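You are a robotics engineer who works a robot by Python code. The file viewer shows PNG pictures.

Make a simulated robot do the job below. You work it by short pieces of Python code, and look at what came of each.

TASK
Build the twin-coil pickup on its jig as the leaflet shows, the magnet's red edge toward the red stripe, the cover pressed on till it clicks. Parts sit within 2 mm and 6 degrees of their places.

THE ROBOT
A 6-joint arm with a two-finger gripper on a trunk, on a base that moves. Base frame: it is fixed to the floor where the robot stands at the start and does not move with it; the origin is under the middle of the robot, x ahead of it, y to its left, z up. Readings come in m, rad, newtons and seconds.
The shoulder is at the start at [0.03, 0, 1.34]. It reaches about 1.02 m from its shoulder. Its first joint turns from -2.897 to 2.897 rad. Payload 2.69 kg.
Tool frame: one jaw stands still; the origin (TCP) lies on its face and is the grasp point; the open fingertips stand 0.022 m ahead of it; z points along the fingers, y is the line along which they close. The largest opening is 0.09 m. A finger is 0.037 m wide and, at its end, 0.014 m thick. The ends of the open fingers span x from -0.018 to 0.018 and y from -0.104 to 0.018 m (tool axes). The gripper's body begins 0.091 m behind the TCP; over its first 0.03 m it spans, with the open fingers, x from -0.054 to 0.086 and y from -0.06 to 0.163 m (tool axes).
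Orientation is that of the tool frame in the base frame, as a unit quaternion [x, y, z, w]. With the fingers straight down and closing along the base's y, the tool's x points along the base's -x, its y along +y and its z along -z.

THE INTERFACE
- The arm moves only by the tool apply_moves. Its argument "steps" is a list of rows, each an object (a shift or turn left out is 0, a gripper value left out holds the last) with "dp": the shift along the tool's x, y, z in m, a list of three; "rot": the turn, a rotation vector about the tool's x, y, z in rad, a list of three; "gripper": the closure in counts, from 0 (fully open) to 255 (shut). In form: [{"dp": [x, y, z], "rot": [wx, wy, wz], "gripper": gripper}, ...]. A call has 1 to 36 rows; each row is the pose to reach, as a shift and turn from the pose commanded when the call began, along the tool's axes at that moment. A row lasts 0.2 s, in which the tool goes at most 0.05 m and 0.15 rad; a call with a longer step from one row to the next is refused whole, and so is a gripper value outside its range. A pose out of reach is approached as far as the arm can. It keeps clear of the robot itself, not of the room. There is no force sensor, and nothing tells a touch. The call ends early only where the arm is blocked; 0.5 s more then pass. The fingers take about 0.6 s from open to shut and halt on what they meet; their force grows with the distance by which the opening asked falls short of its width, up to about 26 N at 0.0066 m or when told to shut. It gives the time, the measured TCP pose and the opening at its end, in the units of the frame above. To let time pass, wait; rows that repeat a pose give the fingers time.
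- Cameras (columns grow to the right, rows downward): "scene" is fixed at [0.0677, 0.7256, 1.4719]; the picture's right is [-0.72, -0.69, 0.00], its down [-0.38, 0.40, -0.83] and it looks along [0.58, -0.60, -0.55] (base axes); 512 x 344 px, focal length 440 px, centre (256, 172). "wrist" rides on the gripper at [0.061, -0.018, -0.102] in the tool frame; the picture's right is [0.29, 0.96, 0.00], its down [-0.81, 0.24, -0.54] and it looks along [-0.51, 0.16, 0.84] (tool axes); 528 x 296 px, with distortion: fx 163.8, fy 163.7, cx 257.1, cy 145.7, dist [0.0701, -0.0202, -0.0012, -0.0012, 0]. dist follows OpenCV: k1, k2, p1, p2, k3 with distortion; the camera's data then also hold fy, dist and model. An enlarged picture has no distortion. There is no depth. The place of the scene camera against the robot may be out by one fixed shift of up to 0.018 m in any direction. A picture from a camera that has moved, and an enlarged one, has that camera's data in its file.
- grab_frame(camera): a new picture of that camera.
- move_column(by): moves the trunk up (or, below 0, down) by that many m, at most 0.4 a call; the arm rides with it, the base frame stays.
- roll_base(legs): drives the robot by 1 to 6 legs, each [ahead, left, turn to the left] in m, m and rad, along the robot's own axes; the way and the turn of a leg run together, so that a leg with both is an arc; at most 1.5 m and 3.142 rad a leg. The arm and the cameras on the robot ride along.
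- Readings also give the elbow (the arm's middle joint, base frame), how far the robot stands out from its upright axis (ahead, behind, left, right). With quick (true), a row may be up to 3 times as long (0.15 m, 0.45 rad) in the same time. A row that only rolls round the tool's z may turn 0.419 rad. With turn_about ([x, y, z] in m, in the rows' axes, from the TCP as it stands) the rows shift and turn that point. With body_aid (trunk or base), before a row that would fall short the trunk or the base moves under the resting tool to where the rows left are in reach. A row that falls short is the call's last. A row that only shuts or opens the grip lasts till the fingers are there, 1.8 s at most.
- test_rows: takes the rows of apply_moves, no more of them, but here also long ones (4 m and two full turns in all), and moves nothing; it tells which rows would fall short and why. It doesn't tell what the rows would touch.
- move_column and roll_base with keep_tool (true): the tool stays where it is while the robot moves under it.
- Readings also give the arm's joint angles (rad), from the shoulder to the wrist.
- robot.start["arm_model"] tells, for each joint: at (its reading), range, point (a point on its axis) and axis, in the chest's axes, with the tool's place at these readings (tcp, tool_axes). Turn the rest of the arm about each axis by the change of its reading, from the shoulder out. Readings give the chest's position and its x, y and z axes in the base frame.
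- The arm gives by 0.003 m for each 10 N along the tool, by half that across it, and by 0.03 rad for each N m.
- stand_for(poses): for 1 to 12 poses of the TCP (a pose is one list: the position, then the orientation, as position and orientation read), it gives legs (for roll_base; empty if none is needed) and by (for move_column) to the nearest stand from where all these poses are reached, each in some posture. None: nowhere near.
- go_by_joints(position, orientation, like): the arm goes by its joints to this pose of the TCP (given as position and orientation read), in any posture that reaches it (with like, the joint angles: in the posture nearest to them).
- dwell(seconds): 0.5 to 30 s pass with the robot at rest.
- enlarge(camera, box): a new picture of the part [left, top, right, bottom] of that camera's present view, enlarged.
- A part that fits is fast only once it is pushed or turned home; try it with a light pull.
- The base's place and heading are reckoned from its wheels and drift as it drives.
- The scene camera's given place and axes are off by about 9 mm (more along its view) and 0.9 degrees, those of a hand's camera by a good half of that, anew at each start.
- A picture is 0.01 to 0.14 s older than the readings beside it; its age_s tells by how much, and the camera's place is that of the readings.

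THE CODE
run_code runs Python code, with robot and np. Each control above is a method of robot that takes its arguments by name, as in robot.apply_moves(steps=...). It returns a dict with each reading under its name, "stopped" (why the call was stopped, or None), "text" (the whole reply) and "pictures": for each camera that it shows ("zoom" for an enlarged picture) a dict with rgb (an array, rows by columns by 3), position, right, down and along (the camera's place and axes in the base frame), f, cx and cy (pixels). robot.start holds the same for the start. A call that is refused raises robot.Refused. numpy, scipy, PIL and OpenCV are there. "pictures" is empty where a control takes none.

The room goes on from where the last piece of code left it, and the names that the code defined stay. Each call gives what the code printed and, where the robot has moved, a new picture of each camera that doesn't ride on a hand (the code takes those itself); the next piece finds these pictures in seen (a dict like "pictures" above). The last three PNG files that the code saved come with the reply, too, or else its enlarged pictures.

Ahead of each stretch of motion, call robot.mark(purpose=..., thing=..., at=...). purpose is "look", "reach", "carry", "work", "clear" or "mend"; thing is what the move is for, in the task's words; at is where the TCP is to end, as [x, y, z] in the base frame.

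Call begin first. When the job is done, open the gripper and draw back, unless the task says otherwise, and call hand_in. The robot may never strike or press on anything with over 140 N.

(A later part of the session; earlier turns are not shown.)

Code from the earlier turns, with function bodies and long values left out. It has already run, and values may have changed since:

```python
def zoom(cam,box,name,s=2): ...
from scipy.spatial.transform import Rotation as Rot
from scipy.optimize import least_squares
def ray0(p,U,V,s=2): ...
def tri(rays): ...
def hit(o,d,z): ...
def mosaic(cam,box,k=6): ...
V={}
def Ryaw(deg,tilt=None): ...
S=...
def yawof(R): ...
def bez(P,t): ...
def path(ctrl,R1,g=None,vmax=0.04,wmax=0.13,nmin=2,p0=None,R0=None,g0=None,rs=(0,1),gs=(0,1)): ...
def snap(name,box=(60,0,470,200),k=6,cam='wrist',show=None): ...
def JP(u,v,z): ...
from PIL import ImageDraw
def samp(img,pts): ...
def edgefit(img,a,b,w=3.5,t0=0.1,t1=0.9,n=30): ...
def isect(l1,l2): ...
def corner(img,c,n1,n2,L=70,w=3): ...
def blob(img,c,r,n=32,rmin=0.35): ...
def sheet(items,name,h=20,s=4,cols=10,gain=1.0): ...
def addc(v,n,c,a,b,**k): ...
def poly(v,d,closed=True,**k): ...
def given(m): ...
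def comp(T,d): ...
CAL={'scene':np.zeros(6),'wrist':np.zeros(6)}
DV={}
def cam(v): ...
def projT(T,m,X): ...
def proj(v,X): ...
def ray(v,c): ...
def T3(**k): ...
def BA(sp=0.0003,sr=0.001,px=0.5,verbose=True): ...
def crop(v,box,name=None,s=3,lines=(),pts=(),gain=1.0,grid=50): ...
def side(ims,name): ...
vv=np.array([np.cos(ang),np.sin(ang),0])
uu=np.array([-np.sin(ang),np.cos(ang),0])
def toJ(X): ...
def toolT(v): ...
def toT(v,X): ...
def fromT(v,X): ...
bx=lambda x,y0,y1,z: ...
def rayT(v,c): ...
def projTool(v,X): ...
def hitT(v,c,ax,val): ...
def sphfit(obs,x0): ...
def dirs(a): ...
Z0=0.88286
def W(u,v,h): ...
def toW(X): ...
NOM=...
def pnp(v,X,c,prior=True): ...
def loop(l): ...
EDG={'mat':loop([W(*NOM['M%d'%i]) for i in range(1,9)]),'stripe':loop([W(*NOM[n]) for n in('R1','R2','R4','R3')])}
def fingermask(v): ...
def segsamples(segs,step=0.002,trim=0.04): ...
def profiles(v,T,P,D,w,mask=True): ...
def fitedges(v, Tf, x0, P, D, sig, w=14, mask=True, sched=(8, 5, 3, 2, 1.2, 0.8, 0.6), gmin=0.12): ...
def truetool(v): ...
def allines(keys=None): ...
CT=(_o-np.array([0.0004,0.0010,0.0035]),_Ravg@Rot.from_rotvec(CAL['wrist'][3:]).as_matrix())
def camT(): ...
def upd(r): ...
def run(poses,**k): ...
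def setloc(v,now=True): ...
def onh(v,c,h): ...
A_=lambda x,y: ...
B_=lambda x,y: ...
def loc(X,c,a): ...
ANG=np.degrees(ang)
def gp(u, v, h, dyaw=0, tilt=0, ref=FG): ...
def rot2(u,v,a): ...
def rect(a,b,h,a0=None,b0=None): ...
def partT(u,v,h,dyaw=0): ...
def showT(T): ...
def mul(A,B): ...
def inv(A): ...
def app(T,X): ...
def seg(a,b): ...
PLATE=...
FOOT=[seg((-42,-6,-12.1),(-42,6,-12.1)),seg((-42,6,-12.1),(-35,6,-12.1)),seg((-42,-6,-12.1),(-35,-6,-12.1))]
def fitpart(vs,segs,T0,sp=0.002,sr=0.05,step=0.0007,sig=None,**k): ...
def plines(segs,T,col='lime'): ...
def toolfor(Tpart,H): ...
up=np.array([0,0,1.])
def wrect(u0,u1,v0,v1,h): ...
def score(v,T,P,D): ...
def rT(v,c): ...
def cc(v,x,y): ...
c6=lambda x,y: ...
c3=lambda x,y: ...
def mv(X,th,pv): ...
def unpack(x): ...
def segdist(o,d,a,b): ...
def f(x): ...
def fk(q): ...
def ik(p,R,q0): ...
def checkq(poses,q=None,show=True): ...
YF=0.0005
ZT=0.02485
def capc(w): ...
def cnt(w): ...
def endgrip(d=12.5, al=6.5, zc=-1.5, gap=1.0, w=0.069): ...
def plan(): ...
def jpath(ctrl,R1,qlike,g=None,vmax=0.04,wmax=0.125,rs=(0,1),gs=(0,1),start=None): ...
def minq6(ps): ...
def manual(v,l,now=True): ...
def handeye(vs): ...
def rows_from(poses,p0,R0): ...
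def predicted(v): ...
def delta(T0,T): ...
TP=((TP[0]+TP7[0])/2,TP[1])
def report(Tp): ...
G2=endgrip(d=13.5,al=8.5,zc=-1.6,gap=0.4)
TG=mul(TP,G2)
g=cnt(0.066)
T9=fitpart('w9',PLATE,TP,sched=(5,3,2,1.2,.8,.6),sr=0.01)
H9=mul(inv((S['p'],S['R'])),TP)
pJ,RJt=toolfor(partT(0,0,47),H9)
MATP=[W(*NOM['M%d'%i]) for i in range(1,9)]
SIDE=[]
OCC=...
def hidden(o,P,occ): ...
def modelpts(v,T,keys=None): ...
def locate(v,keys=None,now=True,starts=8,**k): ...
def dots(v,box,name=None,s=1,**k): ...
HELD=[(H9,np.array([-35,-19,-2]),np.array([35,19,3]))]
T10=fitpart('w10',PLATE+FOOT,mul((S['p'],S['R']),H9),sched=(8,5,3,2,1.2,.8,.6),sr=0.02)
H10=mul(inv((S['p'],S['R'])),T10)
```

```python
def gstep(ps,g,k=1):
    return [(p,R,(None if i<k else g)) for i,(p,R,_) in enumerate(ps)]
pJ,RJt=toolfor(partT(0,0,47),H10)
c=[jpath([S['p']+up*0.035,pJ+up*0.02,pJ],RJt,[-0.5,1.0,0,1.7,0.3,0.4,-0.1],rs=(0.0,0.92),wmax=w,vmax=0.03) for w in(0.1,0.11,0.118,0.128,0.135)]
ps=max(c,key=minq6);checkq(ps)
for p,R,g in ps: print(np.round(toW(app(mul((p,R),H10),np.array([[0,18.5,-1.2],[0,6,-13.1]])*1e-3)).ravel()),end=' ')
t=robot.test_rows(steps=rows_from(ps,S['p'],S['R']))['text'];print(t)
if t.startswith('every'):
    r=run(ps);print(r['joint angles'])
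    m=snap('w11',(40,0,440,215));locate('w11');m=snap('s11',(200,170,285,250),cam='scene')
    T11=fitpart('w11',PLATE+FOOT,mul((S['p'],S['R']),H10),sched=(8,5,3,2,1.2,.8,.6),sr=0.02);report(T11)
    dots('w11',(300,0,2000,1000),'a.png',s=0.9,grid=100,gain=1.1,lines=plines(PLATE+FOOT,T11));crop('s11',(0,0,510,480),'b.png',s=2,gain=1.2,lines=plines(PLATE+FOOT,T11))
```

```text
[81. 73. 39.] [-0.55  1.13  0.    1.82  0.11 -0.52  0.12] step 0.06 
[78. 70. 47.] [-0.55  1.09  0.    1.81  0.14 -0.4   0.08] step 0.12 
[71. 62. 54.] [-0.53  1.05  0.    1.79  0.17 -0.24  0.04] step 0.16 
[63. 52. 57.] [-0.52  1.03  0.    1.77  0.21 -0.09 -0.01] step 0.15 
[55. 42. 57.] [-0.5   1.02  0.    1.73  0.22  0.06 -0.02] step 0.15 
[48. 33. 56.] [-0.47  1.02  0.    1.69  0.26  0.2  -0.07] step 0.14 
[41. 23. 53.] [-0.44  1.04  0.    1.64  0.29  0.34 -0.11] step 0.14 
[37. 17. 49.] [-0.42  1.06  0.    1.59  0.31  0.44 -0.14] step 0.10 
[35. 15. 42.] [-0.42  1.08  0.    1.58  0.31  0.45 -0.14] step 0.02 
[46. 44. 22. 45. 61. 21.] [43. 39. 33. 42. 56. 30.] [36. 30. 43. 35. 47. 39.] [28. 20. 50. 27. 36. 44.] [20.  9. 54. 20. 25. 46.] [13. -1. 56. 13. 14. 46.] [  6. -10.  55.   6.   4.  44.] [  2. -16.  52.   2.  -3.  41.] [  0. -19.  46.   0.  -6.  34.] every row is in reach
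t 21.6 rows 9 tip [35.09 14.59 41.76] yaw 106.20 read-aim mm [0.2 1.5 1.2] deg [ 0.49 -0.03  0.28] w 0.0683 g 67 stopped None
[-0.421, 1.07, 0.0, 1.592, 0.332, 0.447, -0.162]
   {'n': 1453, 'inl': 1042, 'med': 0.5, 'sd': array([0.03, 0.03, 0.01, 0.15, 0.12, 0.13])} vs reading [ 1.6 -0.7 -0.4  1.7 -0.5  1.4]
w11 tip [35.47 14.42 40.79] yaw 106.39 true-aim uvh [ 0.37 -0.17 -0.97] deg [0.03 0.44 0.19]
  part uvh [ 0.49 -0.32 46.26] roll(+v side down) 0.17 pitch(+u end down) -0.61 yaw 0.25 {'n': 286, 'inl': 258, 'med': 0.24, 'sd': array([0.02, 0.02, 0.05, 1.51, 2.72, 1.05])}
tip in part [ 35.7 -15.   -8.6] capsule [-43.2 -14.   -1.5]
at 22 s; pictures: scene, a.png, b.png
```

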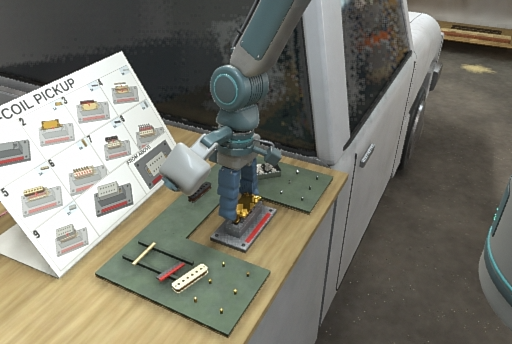

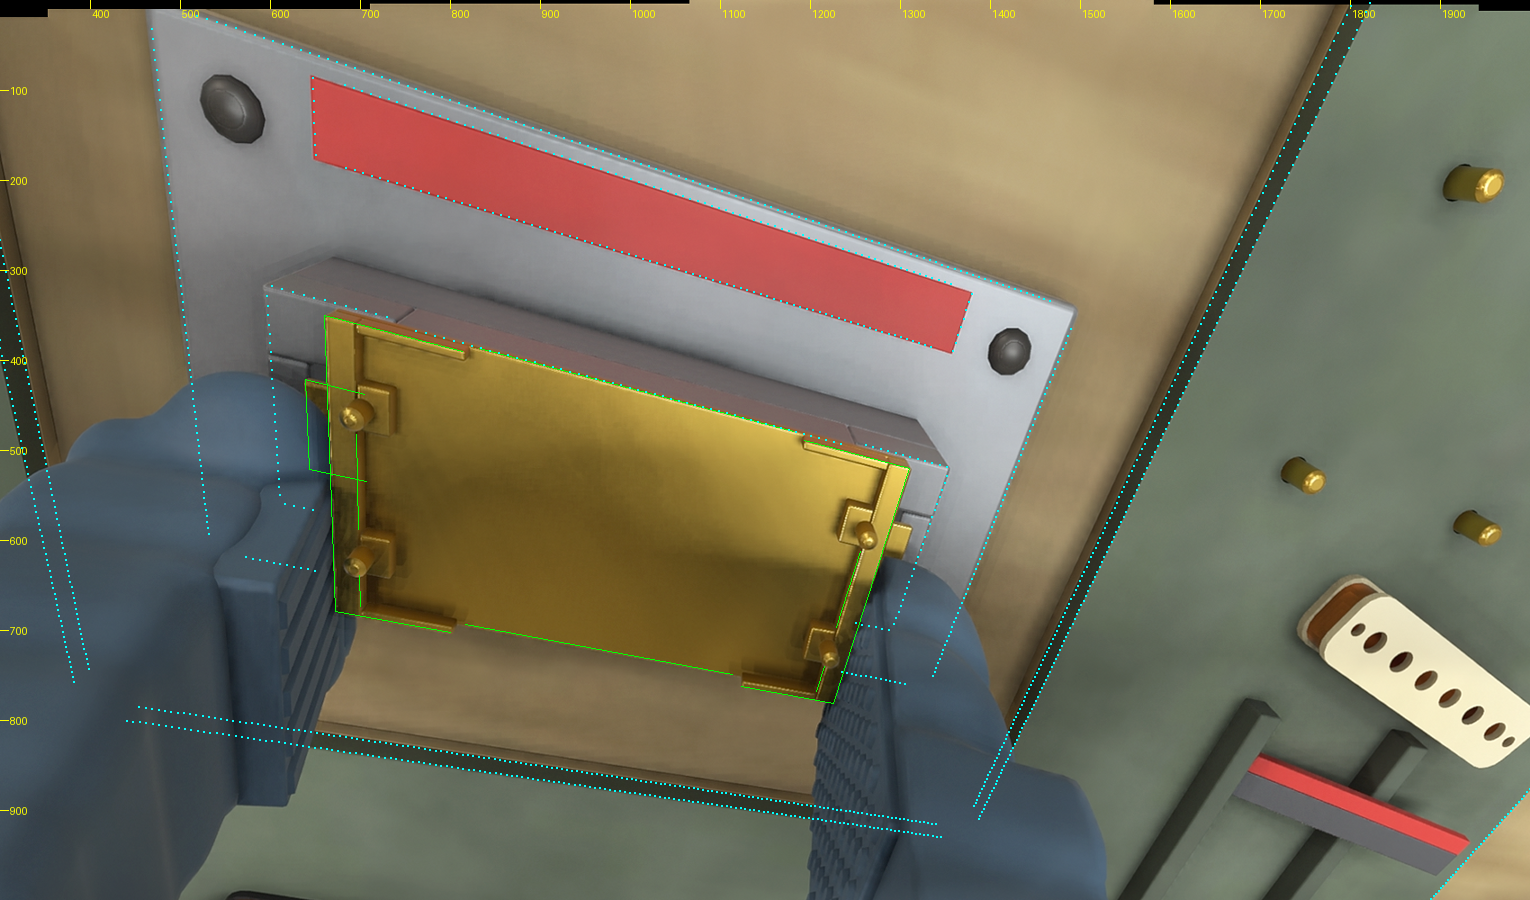

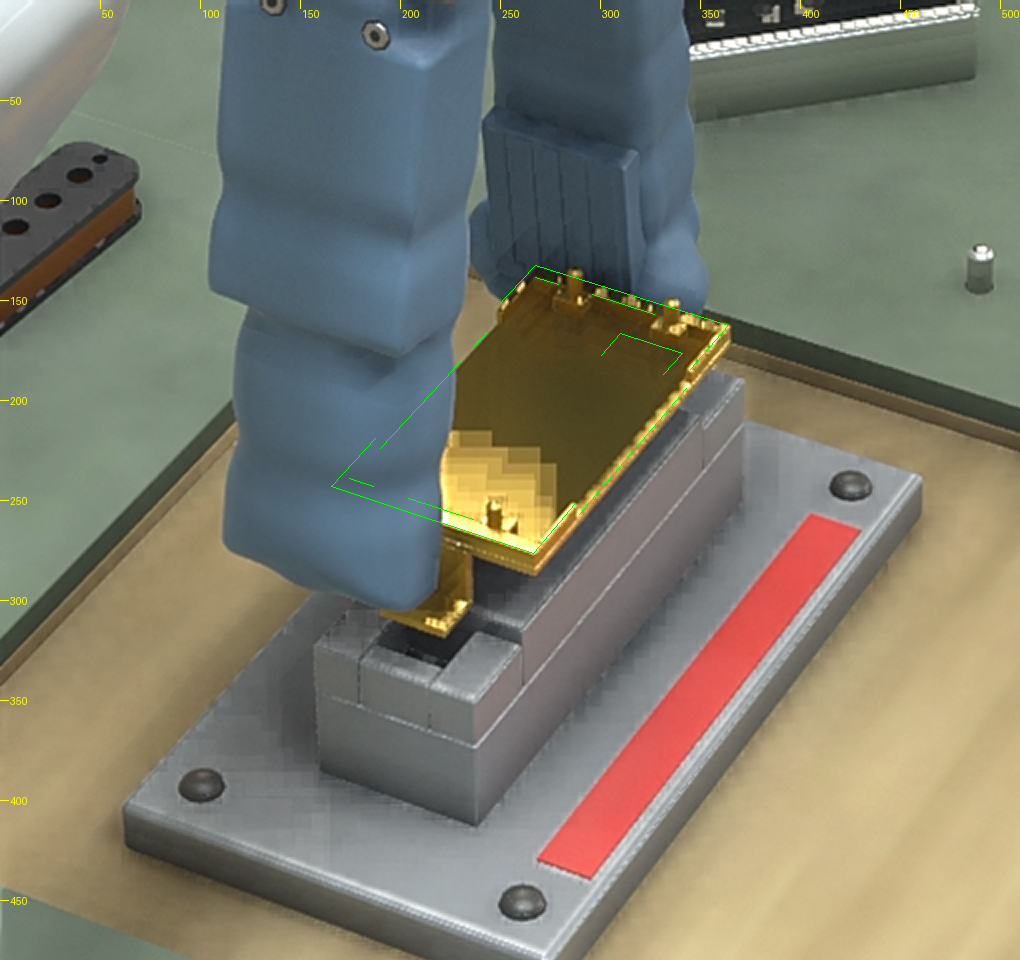

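```python
SIDE0=SIDE;SIDE=[]
locate('w11',keys=['mat','stripe'])
def edgeoff(v,a,b,n,w=6):
    T=cam(v);P,D=segsamples([(a,b)],0.001,0.1);k=~hidden(T[0],P,list(OCC.values())+[(mul(mul(T,inv(CT)),H),lo,hi) for H,lo,hi in (HELD if v=='w11' else [])]);P,D=P[k],D[k]
    if len(P)<5: return None
    ok,q,nn,o,g=profiles(v,T,P,D,w)
    if ok.sum()<8: return None
    sc_=((proj(v,P[ok]+n*1e-3)-q)*nn).sum(1)
    if abs(sc_).mean()<1.5: return None
    return round(float(np.median(o[g.argmax(1)]/sc_)),2)
vs=['w2','w3','w6','w11','s0']
for (a,b,n) in SIDE0[:8]: print('green',[edgeoff(v,a,b,up) if (cam(v)[0]-a)@n>0.3*(cam(v)[0][2]-a[2]) else None for v in vs])
for key in['jigbase','pedtop']:
    for (a,b),n in zip(EDG[key],[-vv,uu,vv,-uu]): print(key,np.round(toW(n*1e-3+W(0,0,0))[:2]),[edgeoff(v,a,b,n) for v in vs])
for (a,b),n in zip(EDG['ped'],[uu,-uu,vv,-vv,vv,-vv]): print('ped',np.round(toW(n*1e-3+W(0,0,0))[:2]),[edgeoff(v,a,b,n) for v in vs])
for (a,b,n) in SIDE0[8:]: print('low',np.round(toW(a)),[edgeoff(v,a,b,n) if (cam(v)[0]-a)@n>0.2*(cam(v)[0][2]-a[2]) else None for v in vs])
```

```text
{'n': 873, 'inl': 822, 'med': 0.1, 'sd': array([0.03, 0.03, 0.01, 0.14, 0.11, 0.13])} vs reading [ 1.9 -1.2 -0.3 -0.1 -0.7  0.6]
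w11 tip [35.73 14.23 40.58] yaw 106.42 true-aim uvh [ 0.63 -0.36 -1.18] deg [-0.08  0.44  0.2 ]
green [None, None, None, None, None]
green [None, None, None, -0.87, -0.7]
green [None, None, -0.74, -0.8, -0.62]
green [-0.67, -0.72, -0.79, -0.8, None]
green [None, None, None, None, None]
green [None, None, None, None, -0.51]
green [None, None, None, None, None]
green [None, None, None, None, None]
jigbase [ 0. -1.] [-0.43, 0.72, -0.5, 0.11, 1.04]
jigbase [1. 0.] [-0.61, -0.54, -0.07, -0.55, 0.43]
jigbase [-0.  1.] [0.68, -0.57, 0.47, None, -0.36]
jigbase [-1. -0.] [None, None, 0.55, 0.23, -0.14]
pedtop [ 0. -1.] [-0.2, -0.17, 0.18, None, 0.39]
pedtop [1. 0.] [-0.26, 0.07, -0.1, None, 0.23]
pedtop [-0.  1.] [-0.09, 0.18, -0.16, None, -0.1]
pedtop [-1. -0.] [0.14, None, 0.19, None, 0.13]
ped [1. 0.] [-0.28, -0.12, -0.05, -0.15, 0.23]
ped [-1. -0.] [-0.16, None, 0.16, 0.03, 0.13]
ped [-0.  1.] [None, 0.13, -0.2, None, -0.05]
ped [ 0. -1.] [-0.21, -0.14, 0.25, -0.05, 0.37]
ped [-0.  1.] [-0.08, None, -0.18, None, -0.1]
ped [ 0. -1.] [-0.17, None, -0.13, 0.08, 0.35]
low [-70. -40.  -9.] [None, None, None, None, -0.18]
low [ 70. -40.  -9.] [None, None, None, None, -0.11]
low [70. 40. -9.] [None, -0.07, None, None, None]
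low [-70.  40.  -9.] [None, None, None, None, None]
low [-48. -15.   0.] [None, None, None, -0.04, -0.29]
low [ 48. -15.   0.] [None, None, None, None, -0.44]
low [48. 15.  0.] [None, -0.18, None, None, None]
low [-48.  15.   0.] [None, None, None, None, None]
at 22 s; pictures: none, as the robot has not moved
```

```python
SIDE=[(a-up*0.00082,b-up*0.00082,n) for a,b,n in SIDE0[:8]]
COARSE={k:EDG.pop(k) for k in['jigbase','ped','pedtop']}
locate('w11')
def fitmulti(vsegs,T0,sig,step=0.0006,sched=(5,3,2,1.2,.8,.6),gmin=0.1,pts=(),quiet=False):
    x=np.zeros(6);sig=np.array(sig if len(sig)==6 else [sig[0]]*3+[sig[1]]*3)
    data=[(v,cam(v))+(segsamples(sg,step) if isinstance(sg,list) else sg) for v,sg in vsegs]
    for s in sched:
        M=[]
        for v,C,P,D in data:
            ss=s if V[v]['cam']=='wrist' else max(0.6,s/2.2)
            ok,q,n,o,g=profiles(v,mul(inv(comp(T0,x)),C),P,D,max(4,3*ss))
            pk=np.zeros_like(g);pk[:,1:-1]=(g[:,1:-1]>g[:,:-2])&(g[:,1:-1]>=g[:,2:])&(g[:,1:-1]>gmin)
            sc=pk*np.minimum(g,0.6)*np.exp(-o**2/(2*(1.5*ss)**2));i=sc.argmax(1);r=np.arange(len(i));good=sc[r,i]>0.02
            i=np.clip(i,1,len(o)-2);den=g[r,i-1]-2*g[r,i]+g[r,i+1];off=o[i]+0.25*np.clip(.5*(g[r,i-1]-g[r,i+1])/np.where(den==0,-1,den),-1,1)
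            M.append((v,C,P[ok][good],(q+off[:,None]*n)[good],n[good],ss))
        def es(x): return [((projT(C,V[v],app(comp(T0,x),P))-tq)*n).sum(1) for v,C,P,tq,n,ss in M]
        def f(x): return np.concatenate([np.sign(e)*m_[5]*np.sqrt(np.log1p((e/m_[5])**2)) for e,m_ in zip(es(x),M)]+[x/sig]+[3*(proj(v,app(comp(T0,x),np.array(X)*1e-3))-c) for v,X,c in pts])
        x=least_squares(f,x,x_scale=1e-3,method='lm').x
    T=comp(T0,x)
    if not quiet: print('  part',showT(T),[(m_[0],len(e),int((abs(e)<1).sum()),round(float(np.median(abs(e))),2)) for e,m_ in zip(es(x),M) if len(e)])
    return T
sS=[seg((34.5,2,3),(34.5,18.5,3)),seg((34.5,2,-1.2),(34.5,18.5,-1.2)),seg((34.5,18.5,-1.2),(-34.5,18.5,-1.2)),seg((-34.5,18.5,3),(-34.5,-18.5,3)),seg((42,6,-13.2),(42,-2,-13.2)),seg((42,6,-13.2),(34,6,-13.2)),seg((-19,-18.5,0),(5,-18.5,0))]
T11=fitmulti([('w11',PLATE+FOOT+[seg((42,6,-12.1),(42,0,-12.1)),seg((42,6,-12.1),(38,6,-12.1))]),('s11',sS)],fitpart('w11',PLATE+FOOT,T11,sched=(3,2,1.2,.8,.6)),(0.002,0.03),sched=(3,2,1.2,.8,.6));report(T11)
for a in[(42,6,-13.2),(42,-6,-13.2),(-42,6,-13.2),(-42,-6,-13.2)]: print(toW(app(T11,np.array(a)*1e-3)))
side([crop('s11',(140,110,400,370),s=3.5,gain=1.2,lines=plines(sS,T11)),crop('w11',(1150,420,1400,800),s=2.4,gain=1.0,lines=plines(PLATE+[seg((42,6,-12.1),(42,0,-12.1)),seg((42,6,-12.1),(38,6,-12.1))],T11))],'a.png')
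```

```text
{'n': 1153, 'inl': 1098, 'med': 0.08, 'sd': array([0.03, 0.03, 0.01, 0.13, 0.1 , 0.12])} vs reading [ 1.9 -1.2 -0.3 -0.  -0.7  0.7]
w11 tip [35.71 14.23 40.58] yaw 106.41 true-aim uvh [ 0.62 -0.36 -1.17] deg [-0.08  0.44  0.2 ]
  part uvh [ 0.73 -0.24 45.81] roll(+v side down) 0.90 pitch(+u end down) -0.54 yaw 0.24 {'n': 285, 'inl': 235, 'med': 0.29, 'sd': array([0.03, 0.02, 0.06, 1.56, 2.77, 1.15])}
  part uvh [ 0.72 -0.24 45.81] roll(+v side down) 0.85 pitch(+u end down) -0.85 yaw 0.39 [('w11', 335, 297, 0.37), ('s11', 211, 203, 0.4)]
tip in part [ 35.7 -14.9  -8.3] capsule [-43.3 -13.7  -0.9]
[42.8724 -6.7152 33.3283]
[42.9555  5.2832 33.1508]
[-41.1163  -6.1525  32.0759]
[-41.0333   5.8459  31.8985]
at 22 s; pictures: a.png
```

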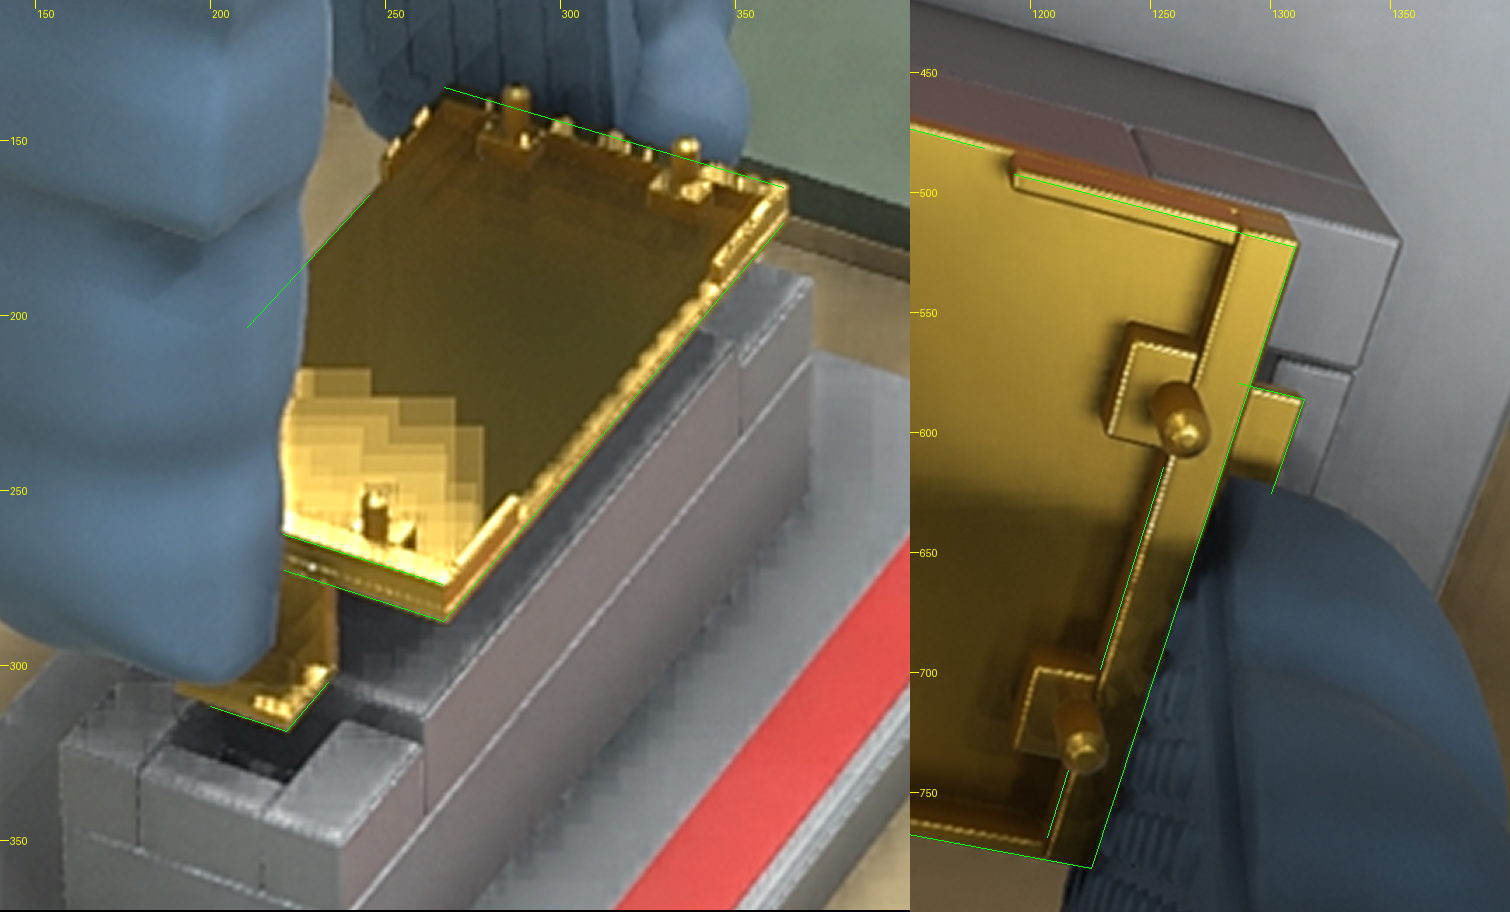

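```python
H11=mul(inv((S['p'],S['R'])),T11)
p,R=toolfor(partT(-0.1,-0.05,41),H11)
r=run(path([p],R))
m=snap('w12',(60,0,420,180));locate('w12')
T12=mul((S['p'],S['R']),H11);print(showT(T12))
for a in[(42,6,-13.2),(42,-6,-13.2),(-42,6,-13.2),(-42,-6,-13.2)]: print(toW(app(T12,np.array(a)*1e-3)))
m=snap('s12',(200,185,285,242),cam='scene')
side([crop('s12',(140,60,400,320),s=3.5,gain=1.2,lines=plines(sS,T12)),crop('w12',(430,280,680,660),s=2.4,gain=1.4,lines=plines(PLATE+FOOT,T12))],'a.png')
```

```text
t 22.4 rows 2 tip [34.71 14.74 35.47] yaw 106.14 read-aim mm [2.3 0.3 0.9] deg [ 0.06  0.12 -0.06] w 0.0683 g 67 stopped None
   {'n': 829, 'inl': 820, 'med': 0.12, 'sd': array([0.04, 0.04, 0.02, 0.26, 0.18, 0.19])} vs reading [ 1.8 -1.7 -1.6 -0.5 -1.3 -0.4]
w12 tip [34.31 15.22 35.27] yaw 106.08 true-aim uvh [-0.4   0.49 -0.2 ] deg [ 0.02  0.18 -0.06]
uvh [-0.5   0.4  40.69] roll(+v side down) 0.02 pitch(+u end down) -0.18 yaw -0.06
[41.5496 -5.5557 27.6273]
[41.5371  6.4443 27.6237]
[-42.4499  -5.6435  27.3651]
[-42.4625   6.3565  27.3615]
at 22 s; pictures: scene, a.png
```

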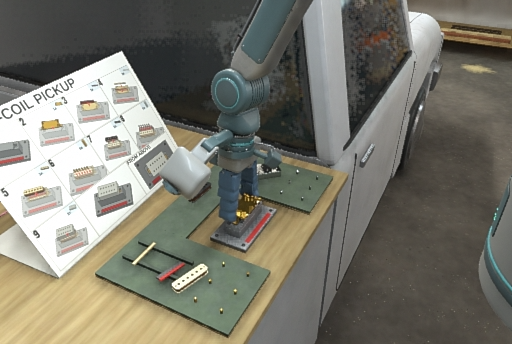

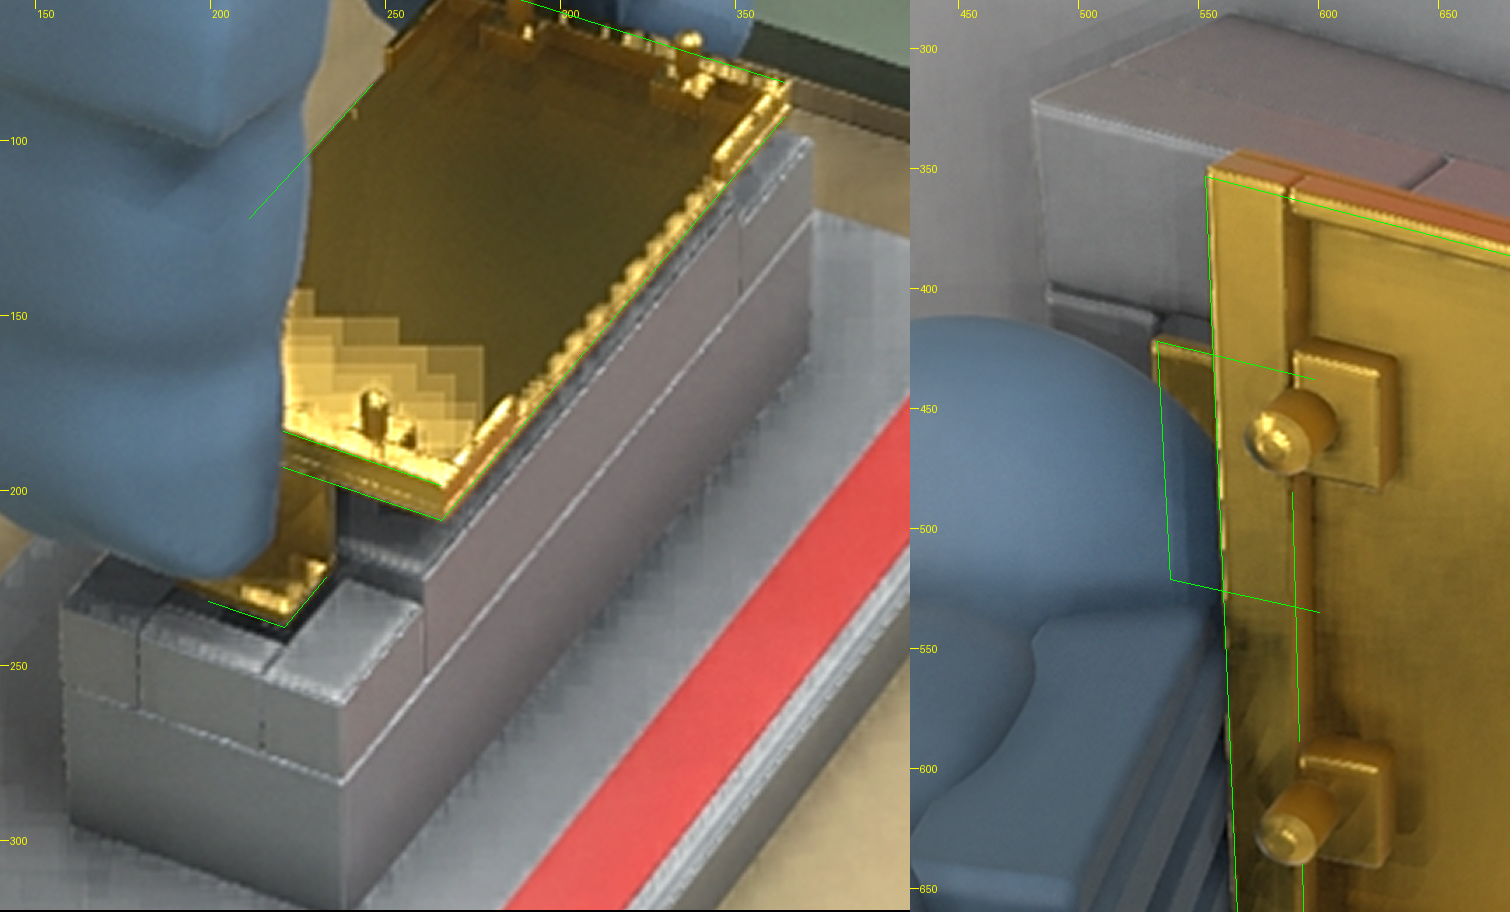

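```python
p,R=toolfor(partT(0.05,0.0,37.2),H11)
r=run([(p+up*0.0035,R,None),(p,R,None)])
m=snap('w13',(60,0,420,180));locate('w13')
T13=fitpart('w13',PLATE+FOOT,mul((S['p'],S['R']),H11),sched=(5,3,2,1.2,.8,.6),sr=0.02)
m=snap('s13',(200,185,285,242),cam='scene')
side([crop('s13',(140,60,400,320),s=3.5,gain=1.2,lines=plines(sS,T13)),crop('w13',(430,280,680,660),s=2.4,gain=1.4,lines=plines(PLATE+FOOT,T13))],'a.png')
```

```text
t 23.2 rows 2 tip [34.86 14.79 31.67] yaw 106.14 read-aim mm [1.4 0.6 1.7] deg [-0.48 -0.18 -0.09] w 0.0683 g 67 stopped None
   {'n': 815, 'inl': 806, 'med': 0.13, 'sd': array([0.04, 0.04, 0.02, 0.25, 0.18, 0.19])} vs reading [ 2.1 -0.7 -0.6 -0.2 -1.4 -0.4]
w13 tip [35.23 15.13 31.9 ] yaw 106.07 true-aim uvh [0.37 0.34 0.23] deg [-0.08 -0.41 -0.08]
  part uvh [ 0.47  0.32 37.52] roll(+v side down) -0.09 pitch(+u end down) 0.73 yaw -0.21 {'n': 283, 'inl': 226, 'med': 0.23, 'sd': array([0.03, 0.03, 0.06, 1.57, 2.63, 1.05])}
at 23 s; pictures: scene, a.png
```

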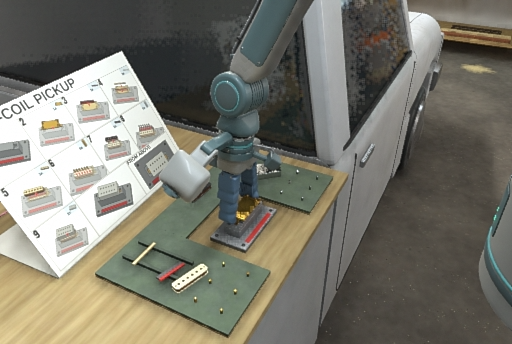

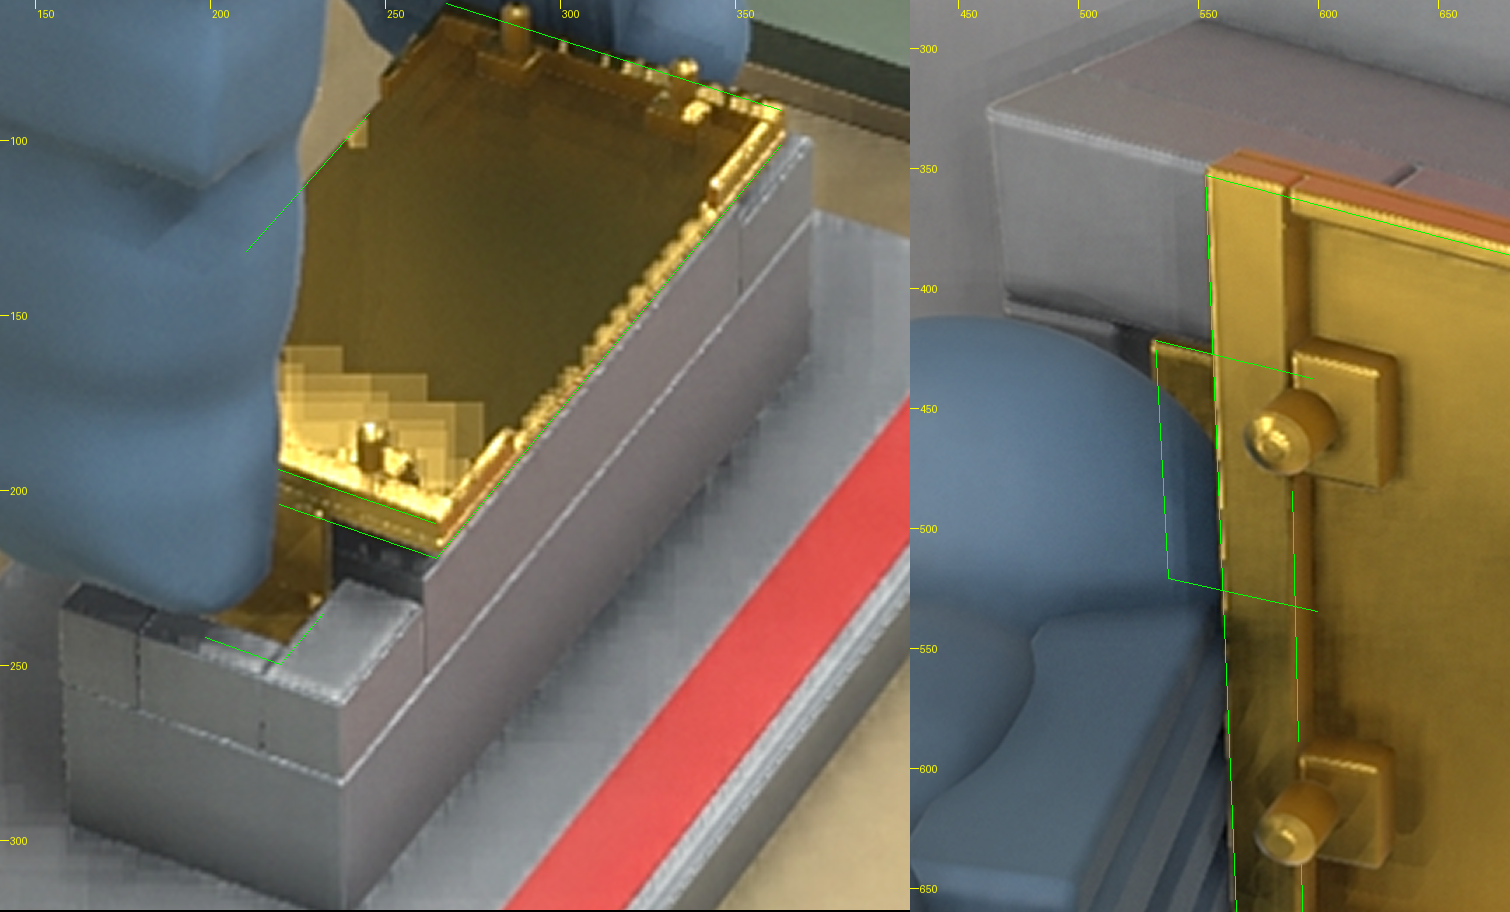

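```python
robot.mark(purpose='clear',thing='base plate',at=[float(x) for x in S['p']+up*0.02])
p=S['p'].copy();R=S['R'].copy();g=cnt(0.076)
r=run([(p,R,g),(p+uu*0.0015,R,g),(p+uu*0.002+up*0.008,R,g),(p+uu*0.002+up*0.022,R,g)])
HELD=[];OCC['plate']=(partT(0,0,31.2),np.array([-34.5,-18.5,-1.2]),np.array([34.5,18.5,3]))
m=snap('w14',(60,0,440,200));locate('w14')
m=snap('s14',(200,185,285,242),cam='scene')
T14=fitmulti([('w14',PLATE),('s14',sS[:4]+sS[6:])],partT(0,0,31.2),(0.002,0.02))
side([crop('s14',(140,60,400,320),s=2.5,gain=1.2,lines=plines(PLATE,T14)),crop('w14',(450,150,1300,800),s=1.1,gain=1.2,lines=plines(PLATE,T14))],'a.png')
```

```text
t 24.6 rows 4 tip [37.23 15.13 53.9 ] yaw 106.07 read-aim mm [0.9 0.3 1.7] deg [-0.    0.03 -0.  ] w 0.0766 g 39 stopped None
   {'n': 1137, 'inl': 1078, 'med': 0.15, 'sd': array([0.03, 0.03, 0.02, 0.17, 0.12, 0.14])} vs reading [ 0.3 -1.6  1.4  1.5  0.7 -0. ]
w14 tip [36.43 14.92 51.28] yaw 106.03 true-aim uvh [-0.8  -0.21 -2.62] deg [-0.03 -0.01 -0.05]
  part uvh [-0.54  0.08 31.39] roll(+v side down) -0.24 pitch(+u end down) -0.21 yaw -0.19 [('w14', 394, 366, 0.24), ('s14', 258, 223, 0.42)]
at 25 s; pictures: scene, a.png
```

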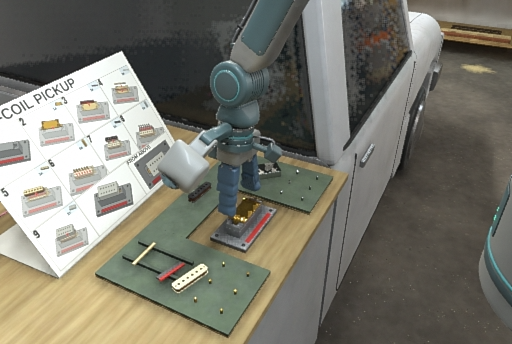

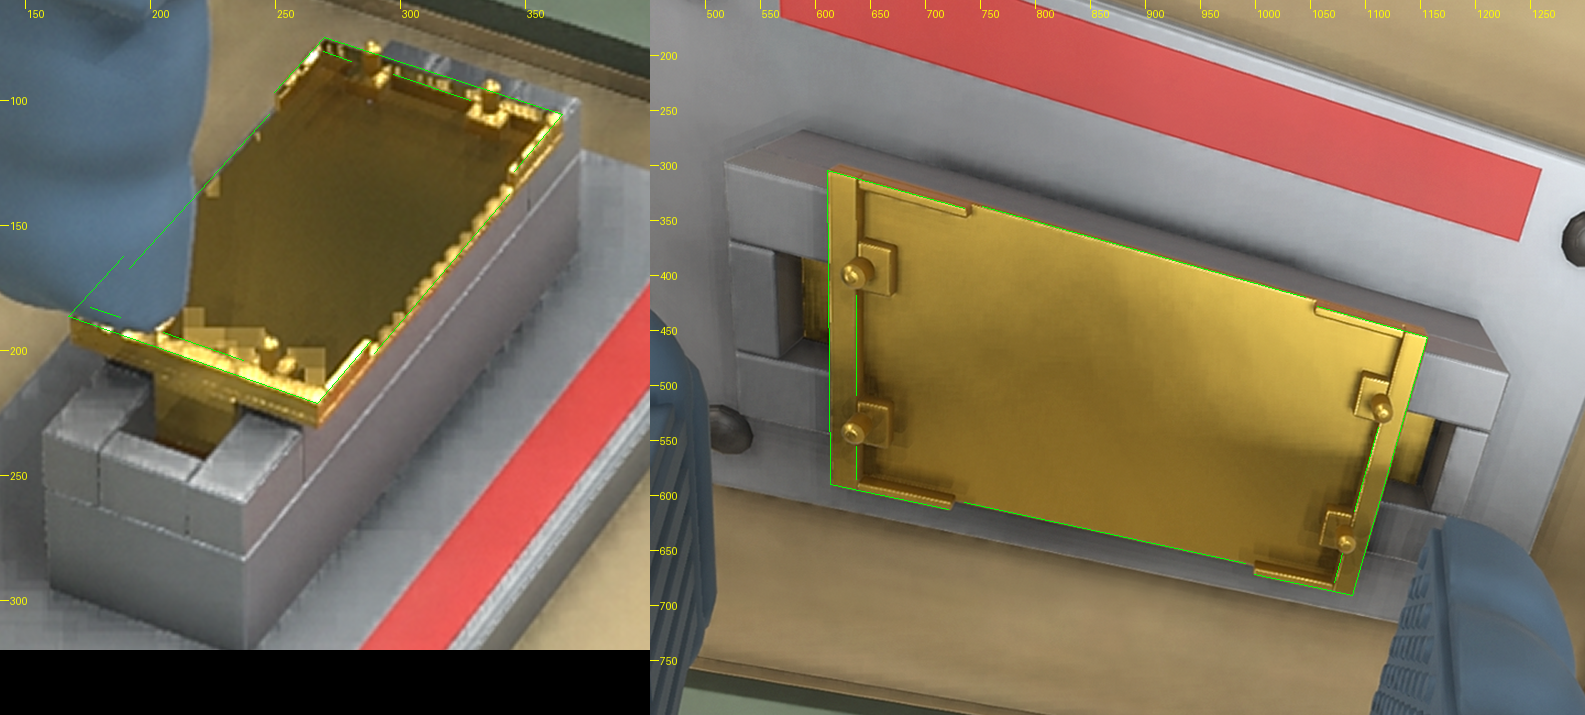

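```python
TPL=partT(-0.54,0.08,31.3,-0.19)
def around(v,X,r=60):
    q=proj(v,np.array(X));return (q[:,0].min()-r,q[:,1].min()-r,q[:,0].max()+r,q[:,1].max()+r)
b=around('w11',[W(150,15,0),W(215,5,12),W(215,35,12),W(150,45,0)],40);print(b)
side([crop('s0',(410,700,670,870),s=3.5,grid=20,gain=1.2),crop('w11',(1640,760,1980,1000),s=2.5,grid=20,gain=1.2)],'a.png')
side([crop('s0',(210,585,440,765),s=3.5,grid=20,gain=1.2),crop('w3',(430,880,730,1180),s=2.5,grid=20,gain=1.1)],'b.png')
```

```text
(np.float64(1614.6952342779534), np.float64(698.0535085705083), np.float64(2075.7556543480814), np.float64(932.5279513148005))
at 25 s; pictures: a.png, b.png
```

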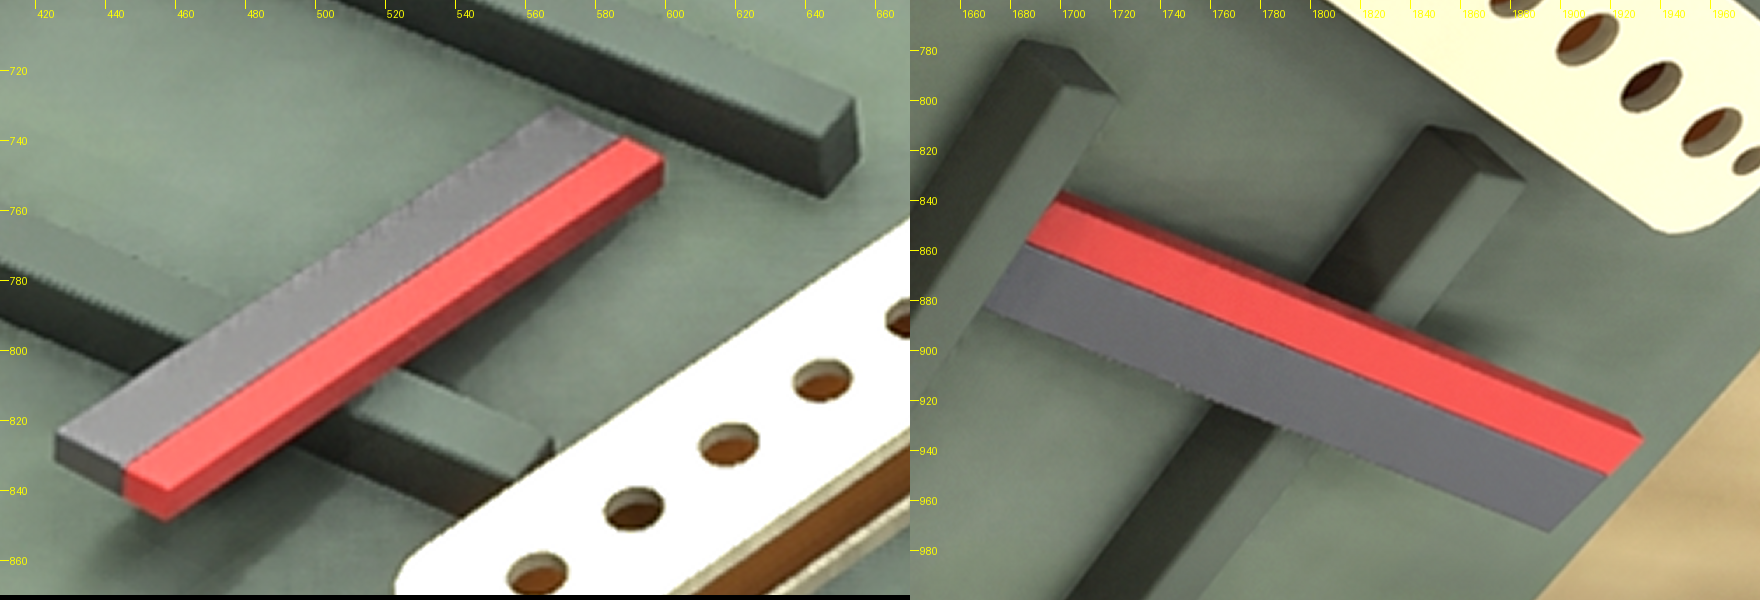

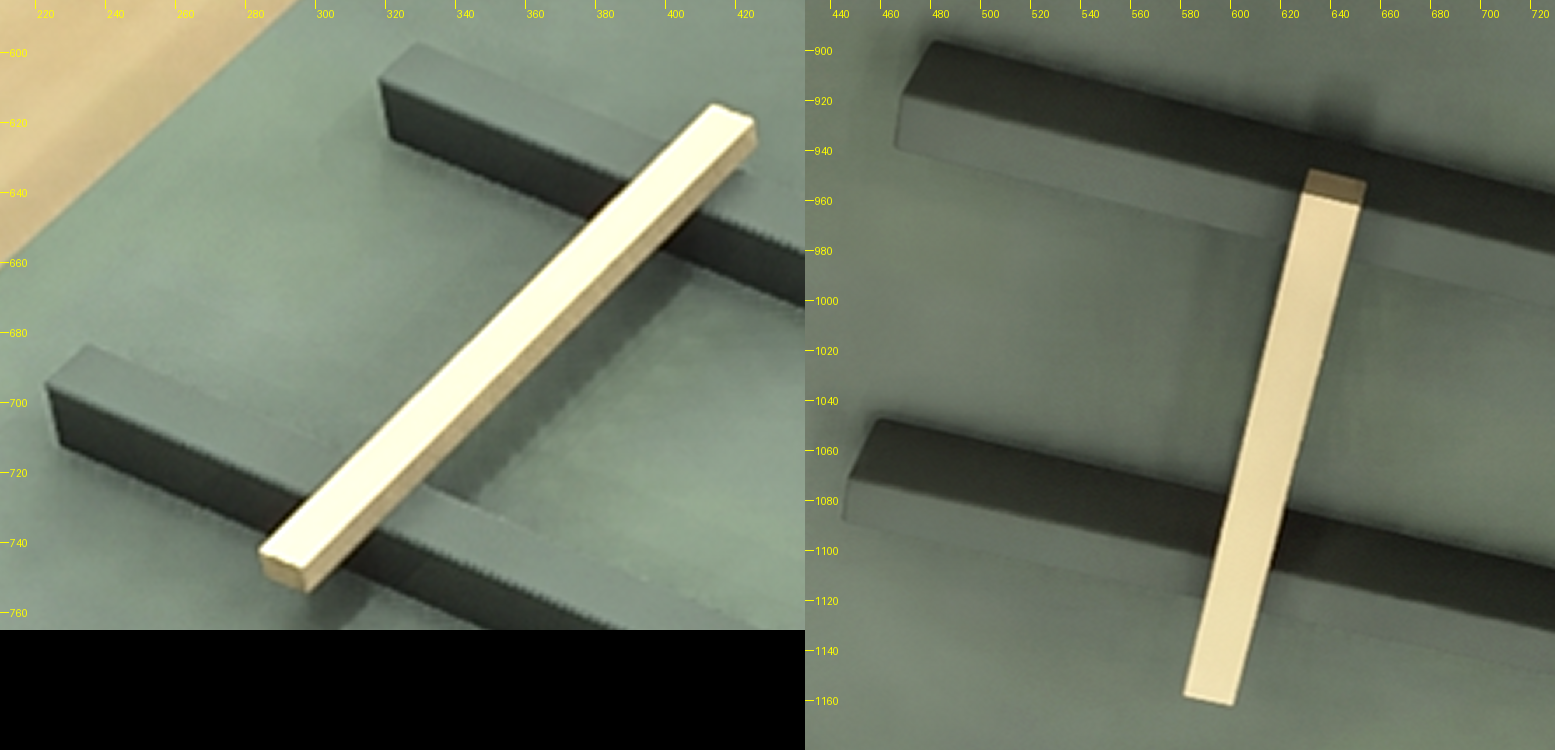

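```python
def TW(**k):
    X,e=T3(**k);return np.round(toW(X),2),e
a=lambda x,y:(410+x/3.5,700+y/3.5);b=lambda x,y:(1640+(x-910)/2.5,760+y/2.5)
print('mag +u+v',*TW(s0=a(55,432),w11=b(1549,532),w2=(875,1163)));print('mag +u-v',*TW(s0=a(167,490),w11=b(1644,438),w2=(913,1167)));print('mag +u-v bot',*TW(s0=a(167,521),w11=b(1625,418)))
print('mag -u+v',*TW(s0=a(556,108),w2=(893,987)));print('mag -u mid',*TW(s0=a(626,138),w2=(919,989)))
print('rail1 -v top',*TW(s0=a(853,97),w11=b(1064,84)),*TW(s0=a(820,138),w11=b(1119,97)))
print('rail2 -v top',*TW(s0=a(552,437),w11=b(1477,170)))
a=lambda x,y:(210+x/3.5,585+y/3.5);b=lambda x,y:(430+(x-805)/2.5,880+y/2.5)
for n,p,q in[('sp -u+v',(713,103),(1302,193)),('sp -u-v',(754,119),(1360,207)),('sp +u+v',(259,548),(1184,694)),('sp +u-v',(304,567),(1233,705)),('sp -u-v bot',(756,146),(1367,183)),('r1',(415,42),(902,93)),('r1',(378,78),(895,148)),('r2',(89,344),(848,477)),('r2',(45,384),(843,520))]: print(n,*TW(s0=a(*p),w3=b(*q)))
side([crop('w11',(1880,150,2000,260),s=6,grid=20,gain=1.2),crop('w11',(1700,480,1800,580),s=6,grid=20,gain=1.2),crop('s0',(955,780,1000,835),s=10,grid=20,gain=1.2)],'a.png')
```

```text
mag +u+v [214.3   55.41  17.13] [0.11 0.03 0.13]
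mag +u-v [215.3   43.42  17.34] [0.05 0.14 0.12]
mag +u-v bot [215.81  43.44  14.28] [0.03 0.03]
mag -u+v [154.79  50.28   3.3 ] [0.08 0.08]
mag -u mid [155.08  42.73   3.49] [0.12 0.12]
rail1 -v top [145.22  25.22   7.6 ] [0.18 0.18] [150.64  25.1    7.74] [0. 0.]
rail2 -v top [189.15  25.29   7.54] [0.16 0.16]
sp -u+v [142.1  117.92  11.4 ] [0.01 0.01]
sp -u-v [142.07 113.3   11.41] [0.03 0.03]
sp +u+v [203.9  117.17  11.24] [0.14 0.14]
sp +u-v [203.86 112.5   11.23] [0.02 0.02]
sp -u-v bot [142.25 113.34   8.24] [0.1 0.1]
r1 [145.25 149.96   7.66] [0.12 0.12]
r1 [150.72 149.76   7.85] [0.01 0.01]
r2 [189.17 149.83   7.74] [0.02 0.02]
r2 [194.77 149.8    7.74] [0.03 0.03]
at 25 s; pictures: a.png
```

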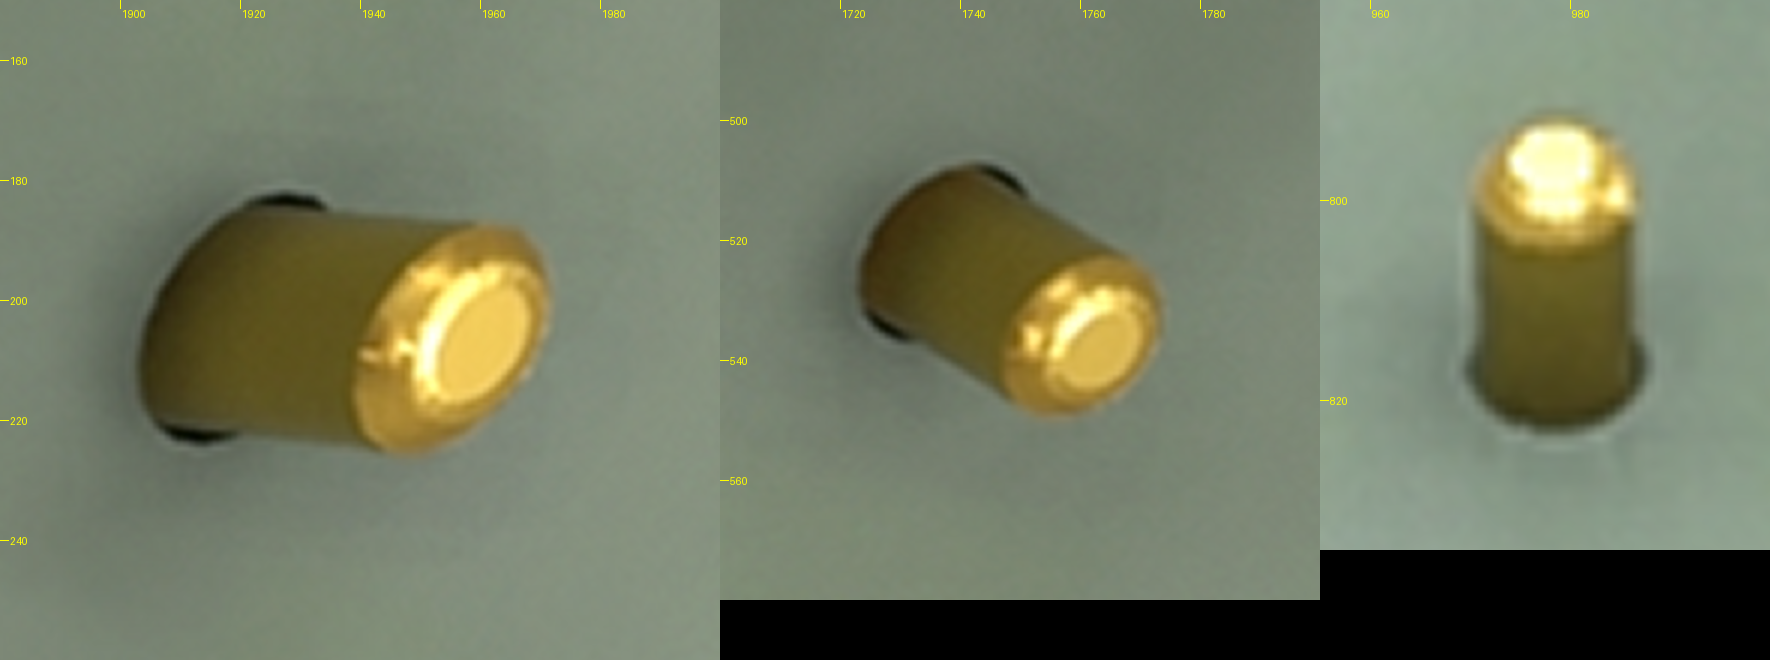

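```python
def box(l,w,t): return np.array([[a*l/2,b*w/2,c*t/2] for a in(1,-1) for b in(1,-1) for c in(1,-1)])*1e-3
def boxsegs(l,w,t,top=True,which=None):
    return rect(l/2,w/2,t/2)
def framefrom(c,ex,ez=np.array([0,0,1.])):
    ex=ex/np.linalg.norm(ex);ey=np.cross(ez,ex);ey/=np.linalg.norm(ey);return c,np.array([ex,ey,np.cross(ex,ey)]).T
ML,MW,MT=61.4,12.1,3.2
a_,b_=W(214.8,49.42,17.22),W(155.3,44.25,3.35);TM=framefrom((a_+b_)/2,a_-b_);TM=(TM[0]-TM[1][:,2]*MT/2e3,TM[1]);print(showT(TM),np.linalg.norm(a_-b_))
MAG=rect(ML/2,MW/2,MT/2)+[seg((-ML/2,1.55,MT/2),(ML/2,1.55,MT/2))]
def Rg_(dyaw,tilt=0,pitch=0):
    # dyaw from the jig-aligned hand; pitch turns about the closing line; tilt lowers the moving jaw
    return Ryaw(180+ANG+dyaw)@Rot.from_rotvec([-np.radians(tilt),0,0]).as_matrix()@Rot.from_rotvec([0,np.radians(pitch),0]).as_matrix()
def solvegrip(R,w,at,H,pts,gap):
    # roll's middle over 'at' (along tool x), at height H; fixed face 'gap' mm clear of pts
    c=R@capc(w);n=R[:,1];ex=np.array([R[0,0],R[1,0],0]);ex/=np.linalg.norm(ex)
    A=np.array([ex,[0,0,1],n]);b=[at@ex-c@ex,Z0+H*1e-3-c[2],(pts@n).max()-YF+gap*1e-3]
    return np.linalg.solve(A,b),R
def magpts(T): return app(T,np.array([[x,MW/2,z] for x in(13,ML/2) for z in(MT/2,-MT/2)])*1e-3)
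GM=solvegrip(Rg_(-4.95,6),0.0121,W(215.7,59,0),14.5,magpts(TM),0.7)
print(toW(app(GM,[[0,YF,ZT],[0.0183,YF,ZT],[0.006,0.018,0.014],capc(0.0121),capc(0.02)])))
pre=GM[0]+up*0.026+uu*0.008
ps=path([S['p']+up*0.02+uu*0.05,pre+up*0.03,pre],GM[1],vmax=0.04,wmax=0.135,rs=(0.0,0.92));ps=gstep(ps,cnt(0.020),3)
print(len(ps),robot.test_rows(steps=rows_from(ps,S['p'],S['R']))['text']);checkq(ps,show=False)
robot.mark(purpose='reach',thing='magnet',at=[float(x) for x in GM[0]])
r=run(ps);print(r['joint angles'])
m=snap('w15',(60,0,440,215));locate('w15');m=snap('s15',(135,215,220,300),cam='scene')
dots('w15',(300,0,1900,1200),'a.png',s=0.9,grid=100,gain=1.2,lines=plines(MAG,TM));crop('s15',(0,0,510,510),'b.png',s=1.8,gain=1.2)
```

```text
uvh [185.41  46.87   8.73] roll(+v side down) -0.57 pitch(+u end down) -13.07 yaw -4.94 0.061313585770202704
[[217.2465  41.144    1.0324]
 [199.0148  39.5649   1.0324]
 [212.6728  24.4169  13.6522]
 [215.2937  63.6913  14.5   ]
 [214.6327  71.3235  11.8101]]
20 every row is in reach
t 29.2 rows 20 tip [225.18  41.94  29.81] yaw 191.52 read-aim mm [2.6 0.5 5.6] deg [ 0.09  0.2  -0.07] w 0.0204 g 197 stopped None
[-0.724, 1.325, 0.0, 0.976, 0.07, 0.932, -1.091]
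   {'n': 276, 'inl': 276, 'med': 0.09, 'sd': array([0.22, 0.1 , 0.05, 0.55, 0.84, 0.24])} vs reading [ 2.3 -0.   0.6 -0.3 -0.5  0.4]
w15 tip [224.44  43.17  32.33] yaw 191.44 true-aim uvh [-0.74  1.23  2.51] deg [ 0.32  0.07 -0.08]
at 29 s; pictures: scene, a.png, b.png
```

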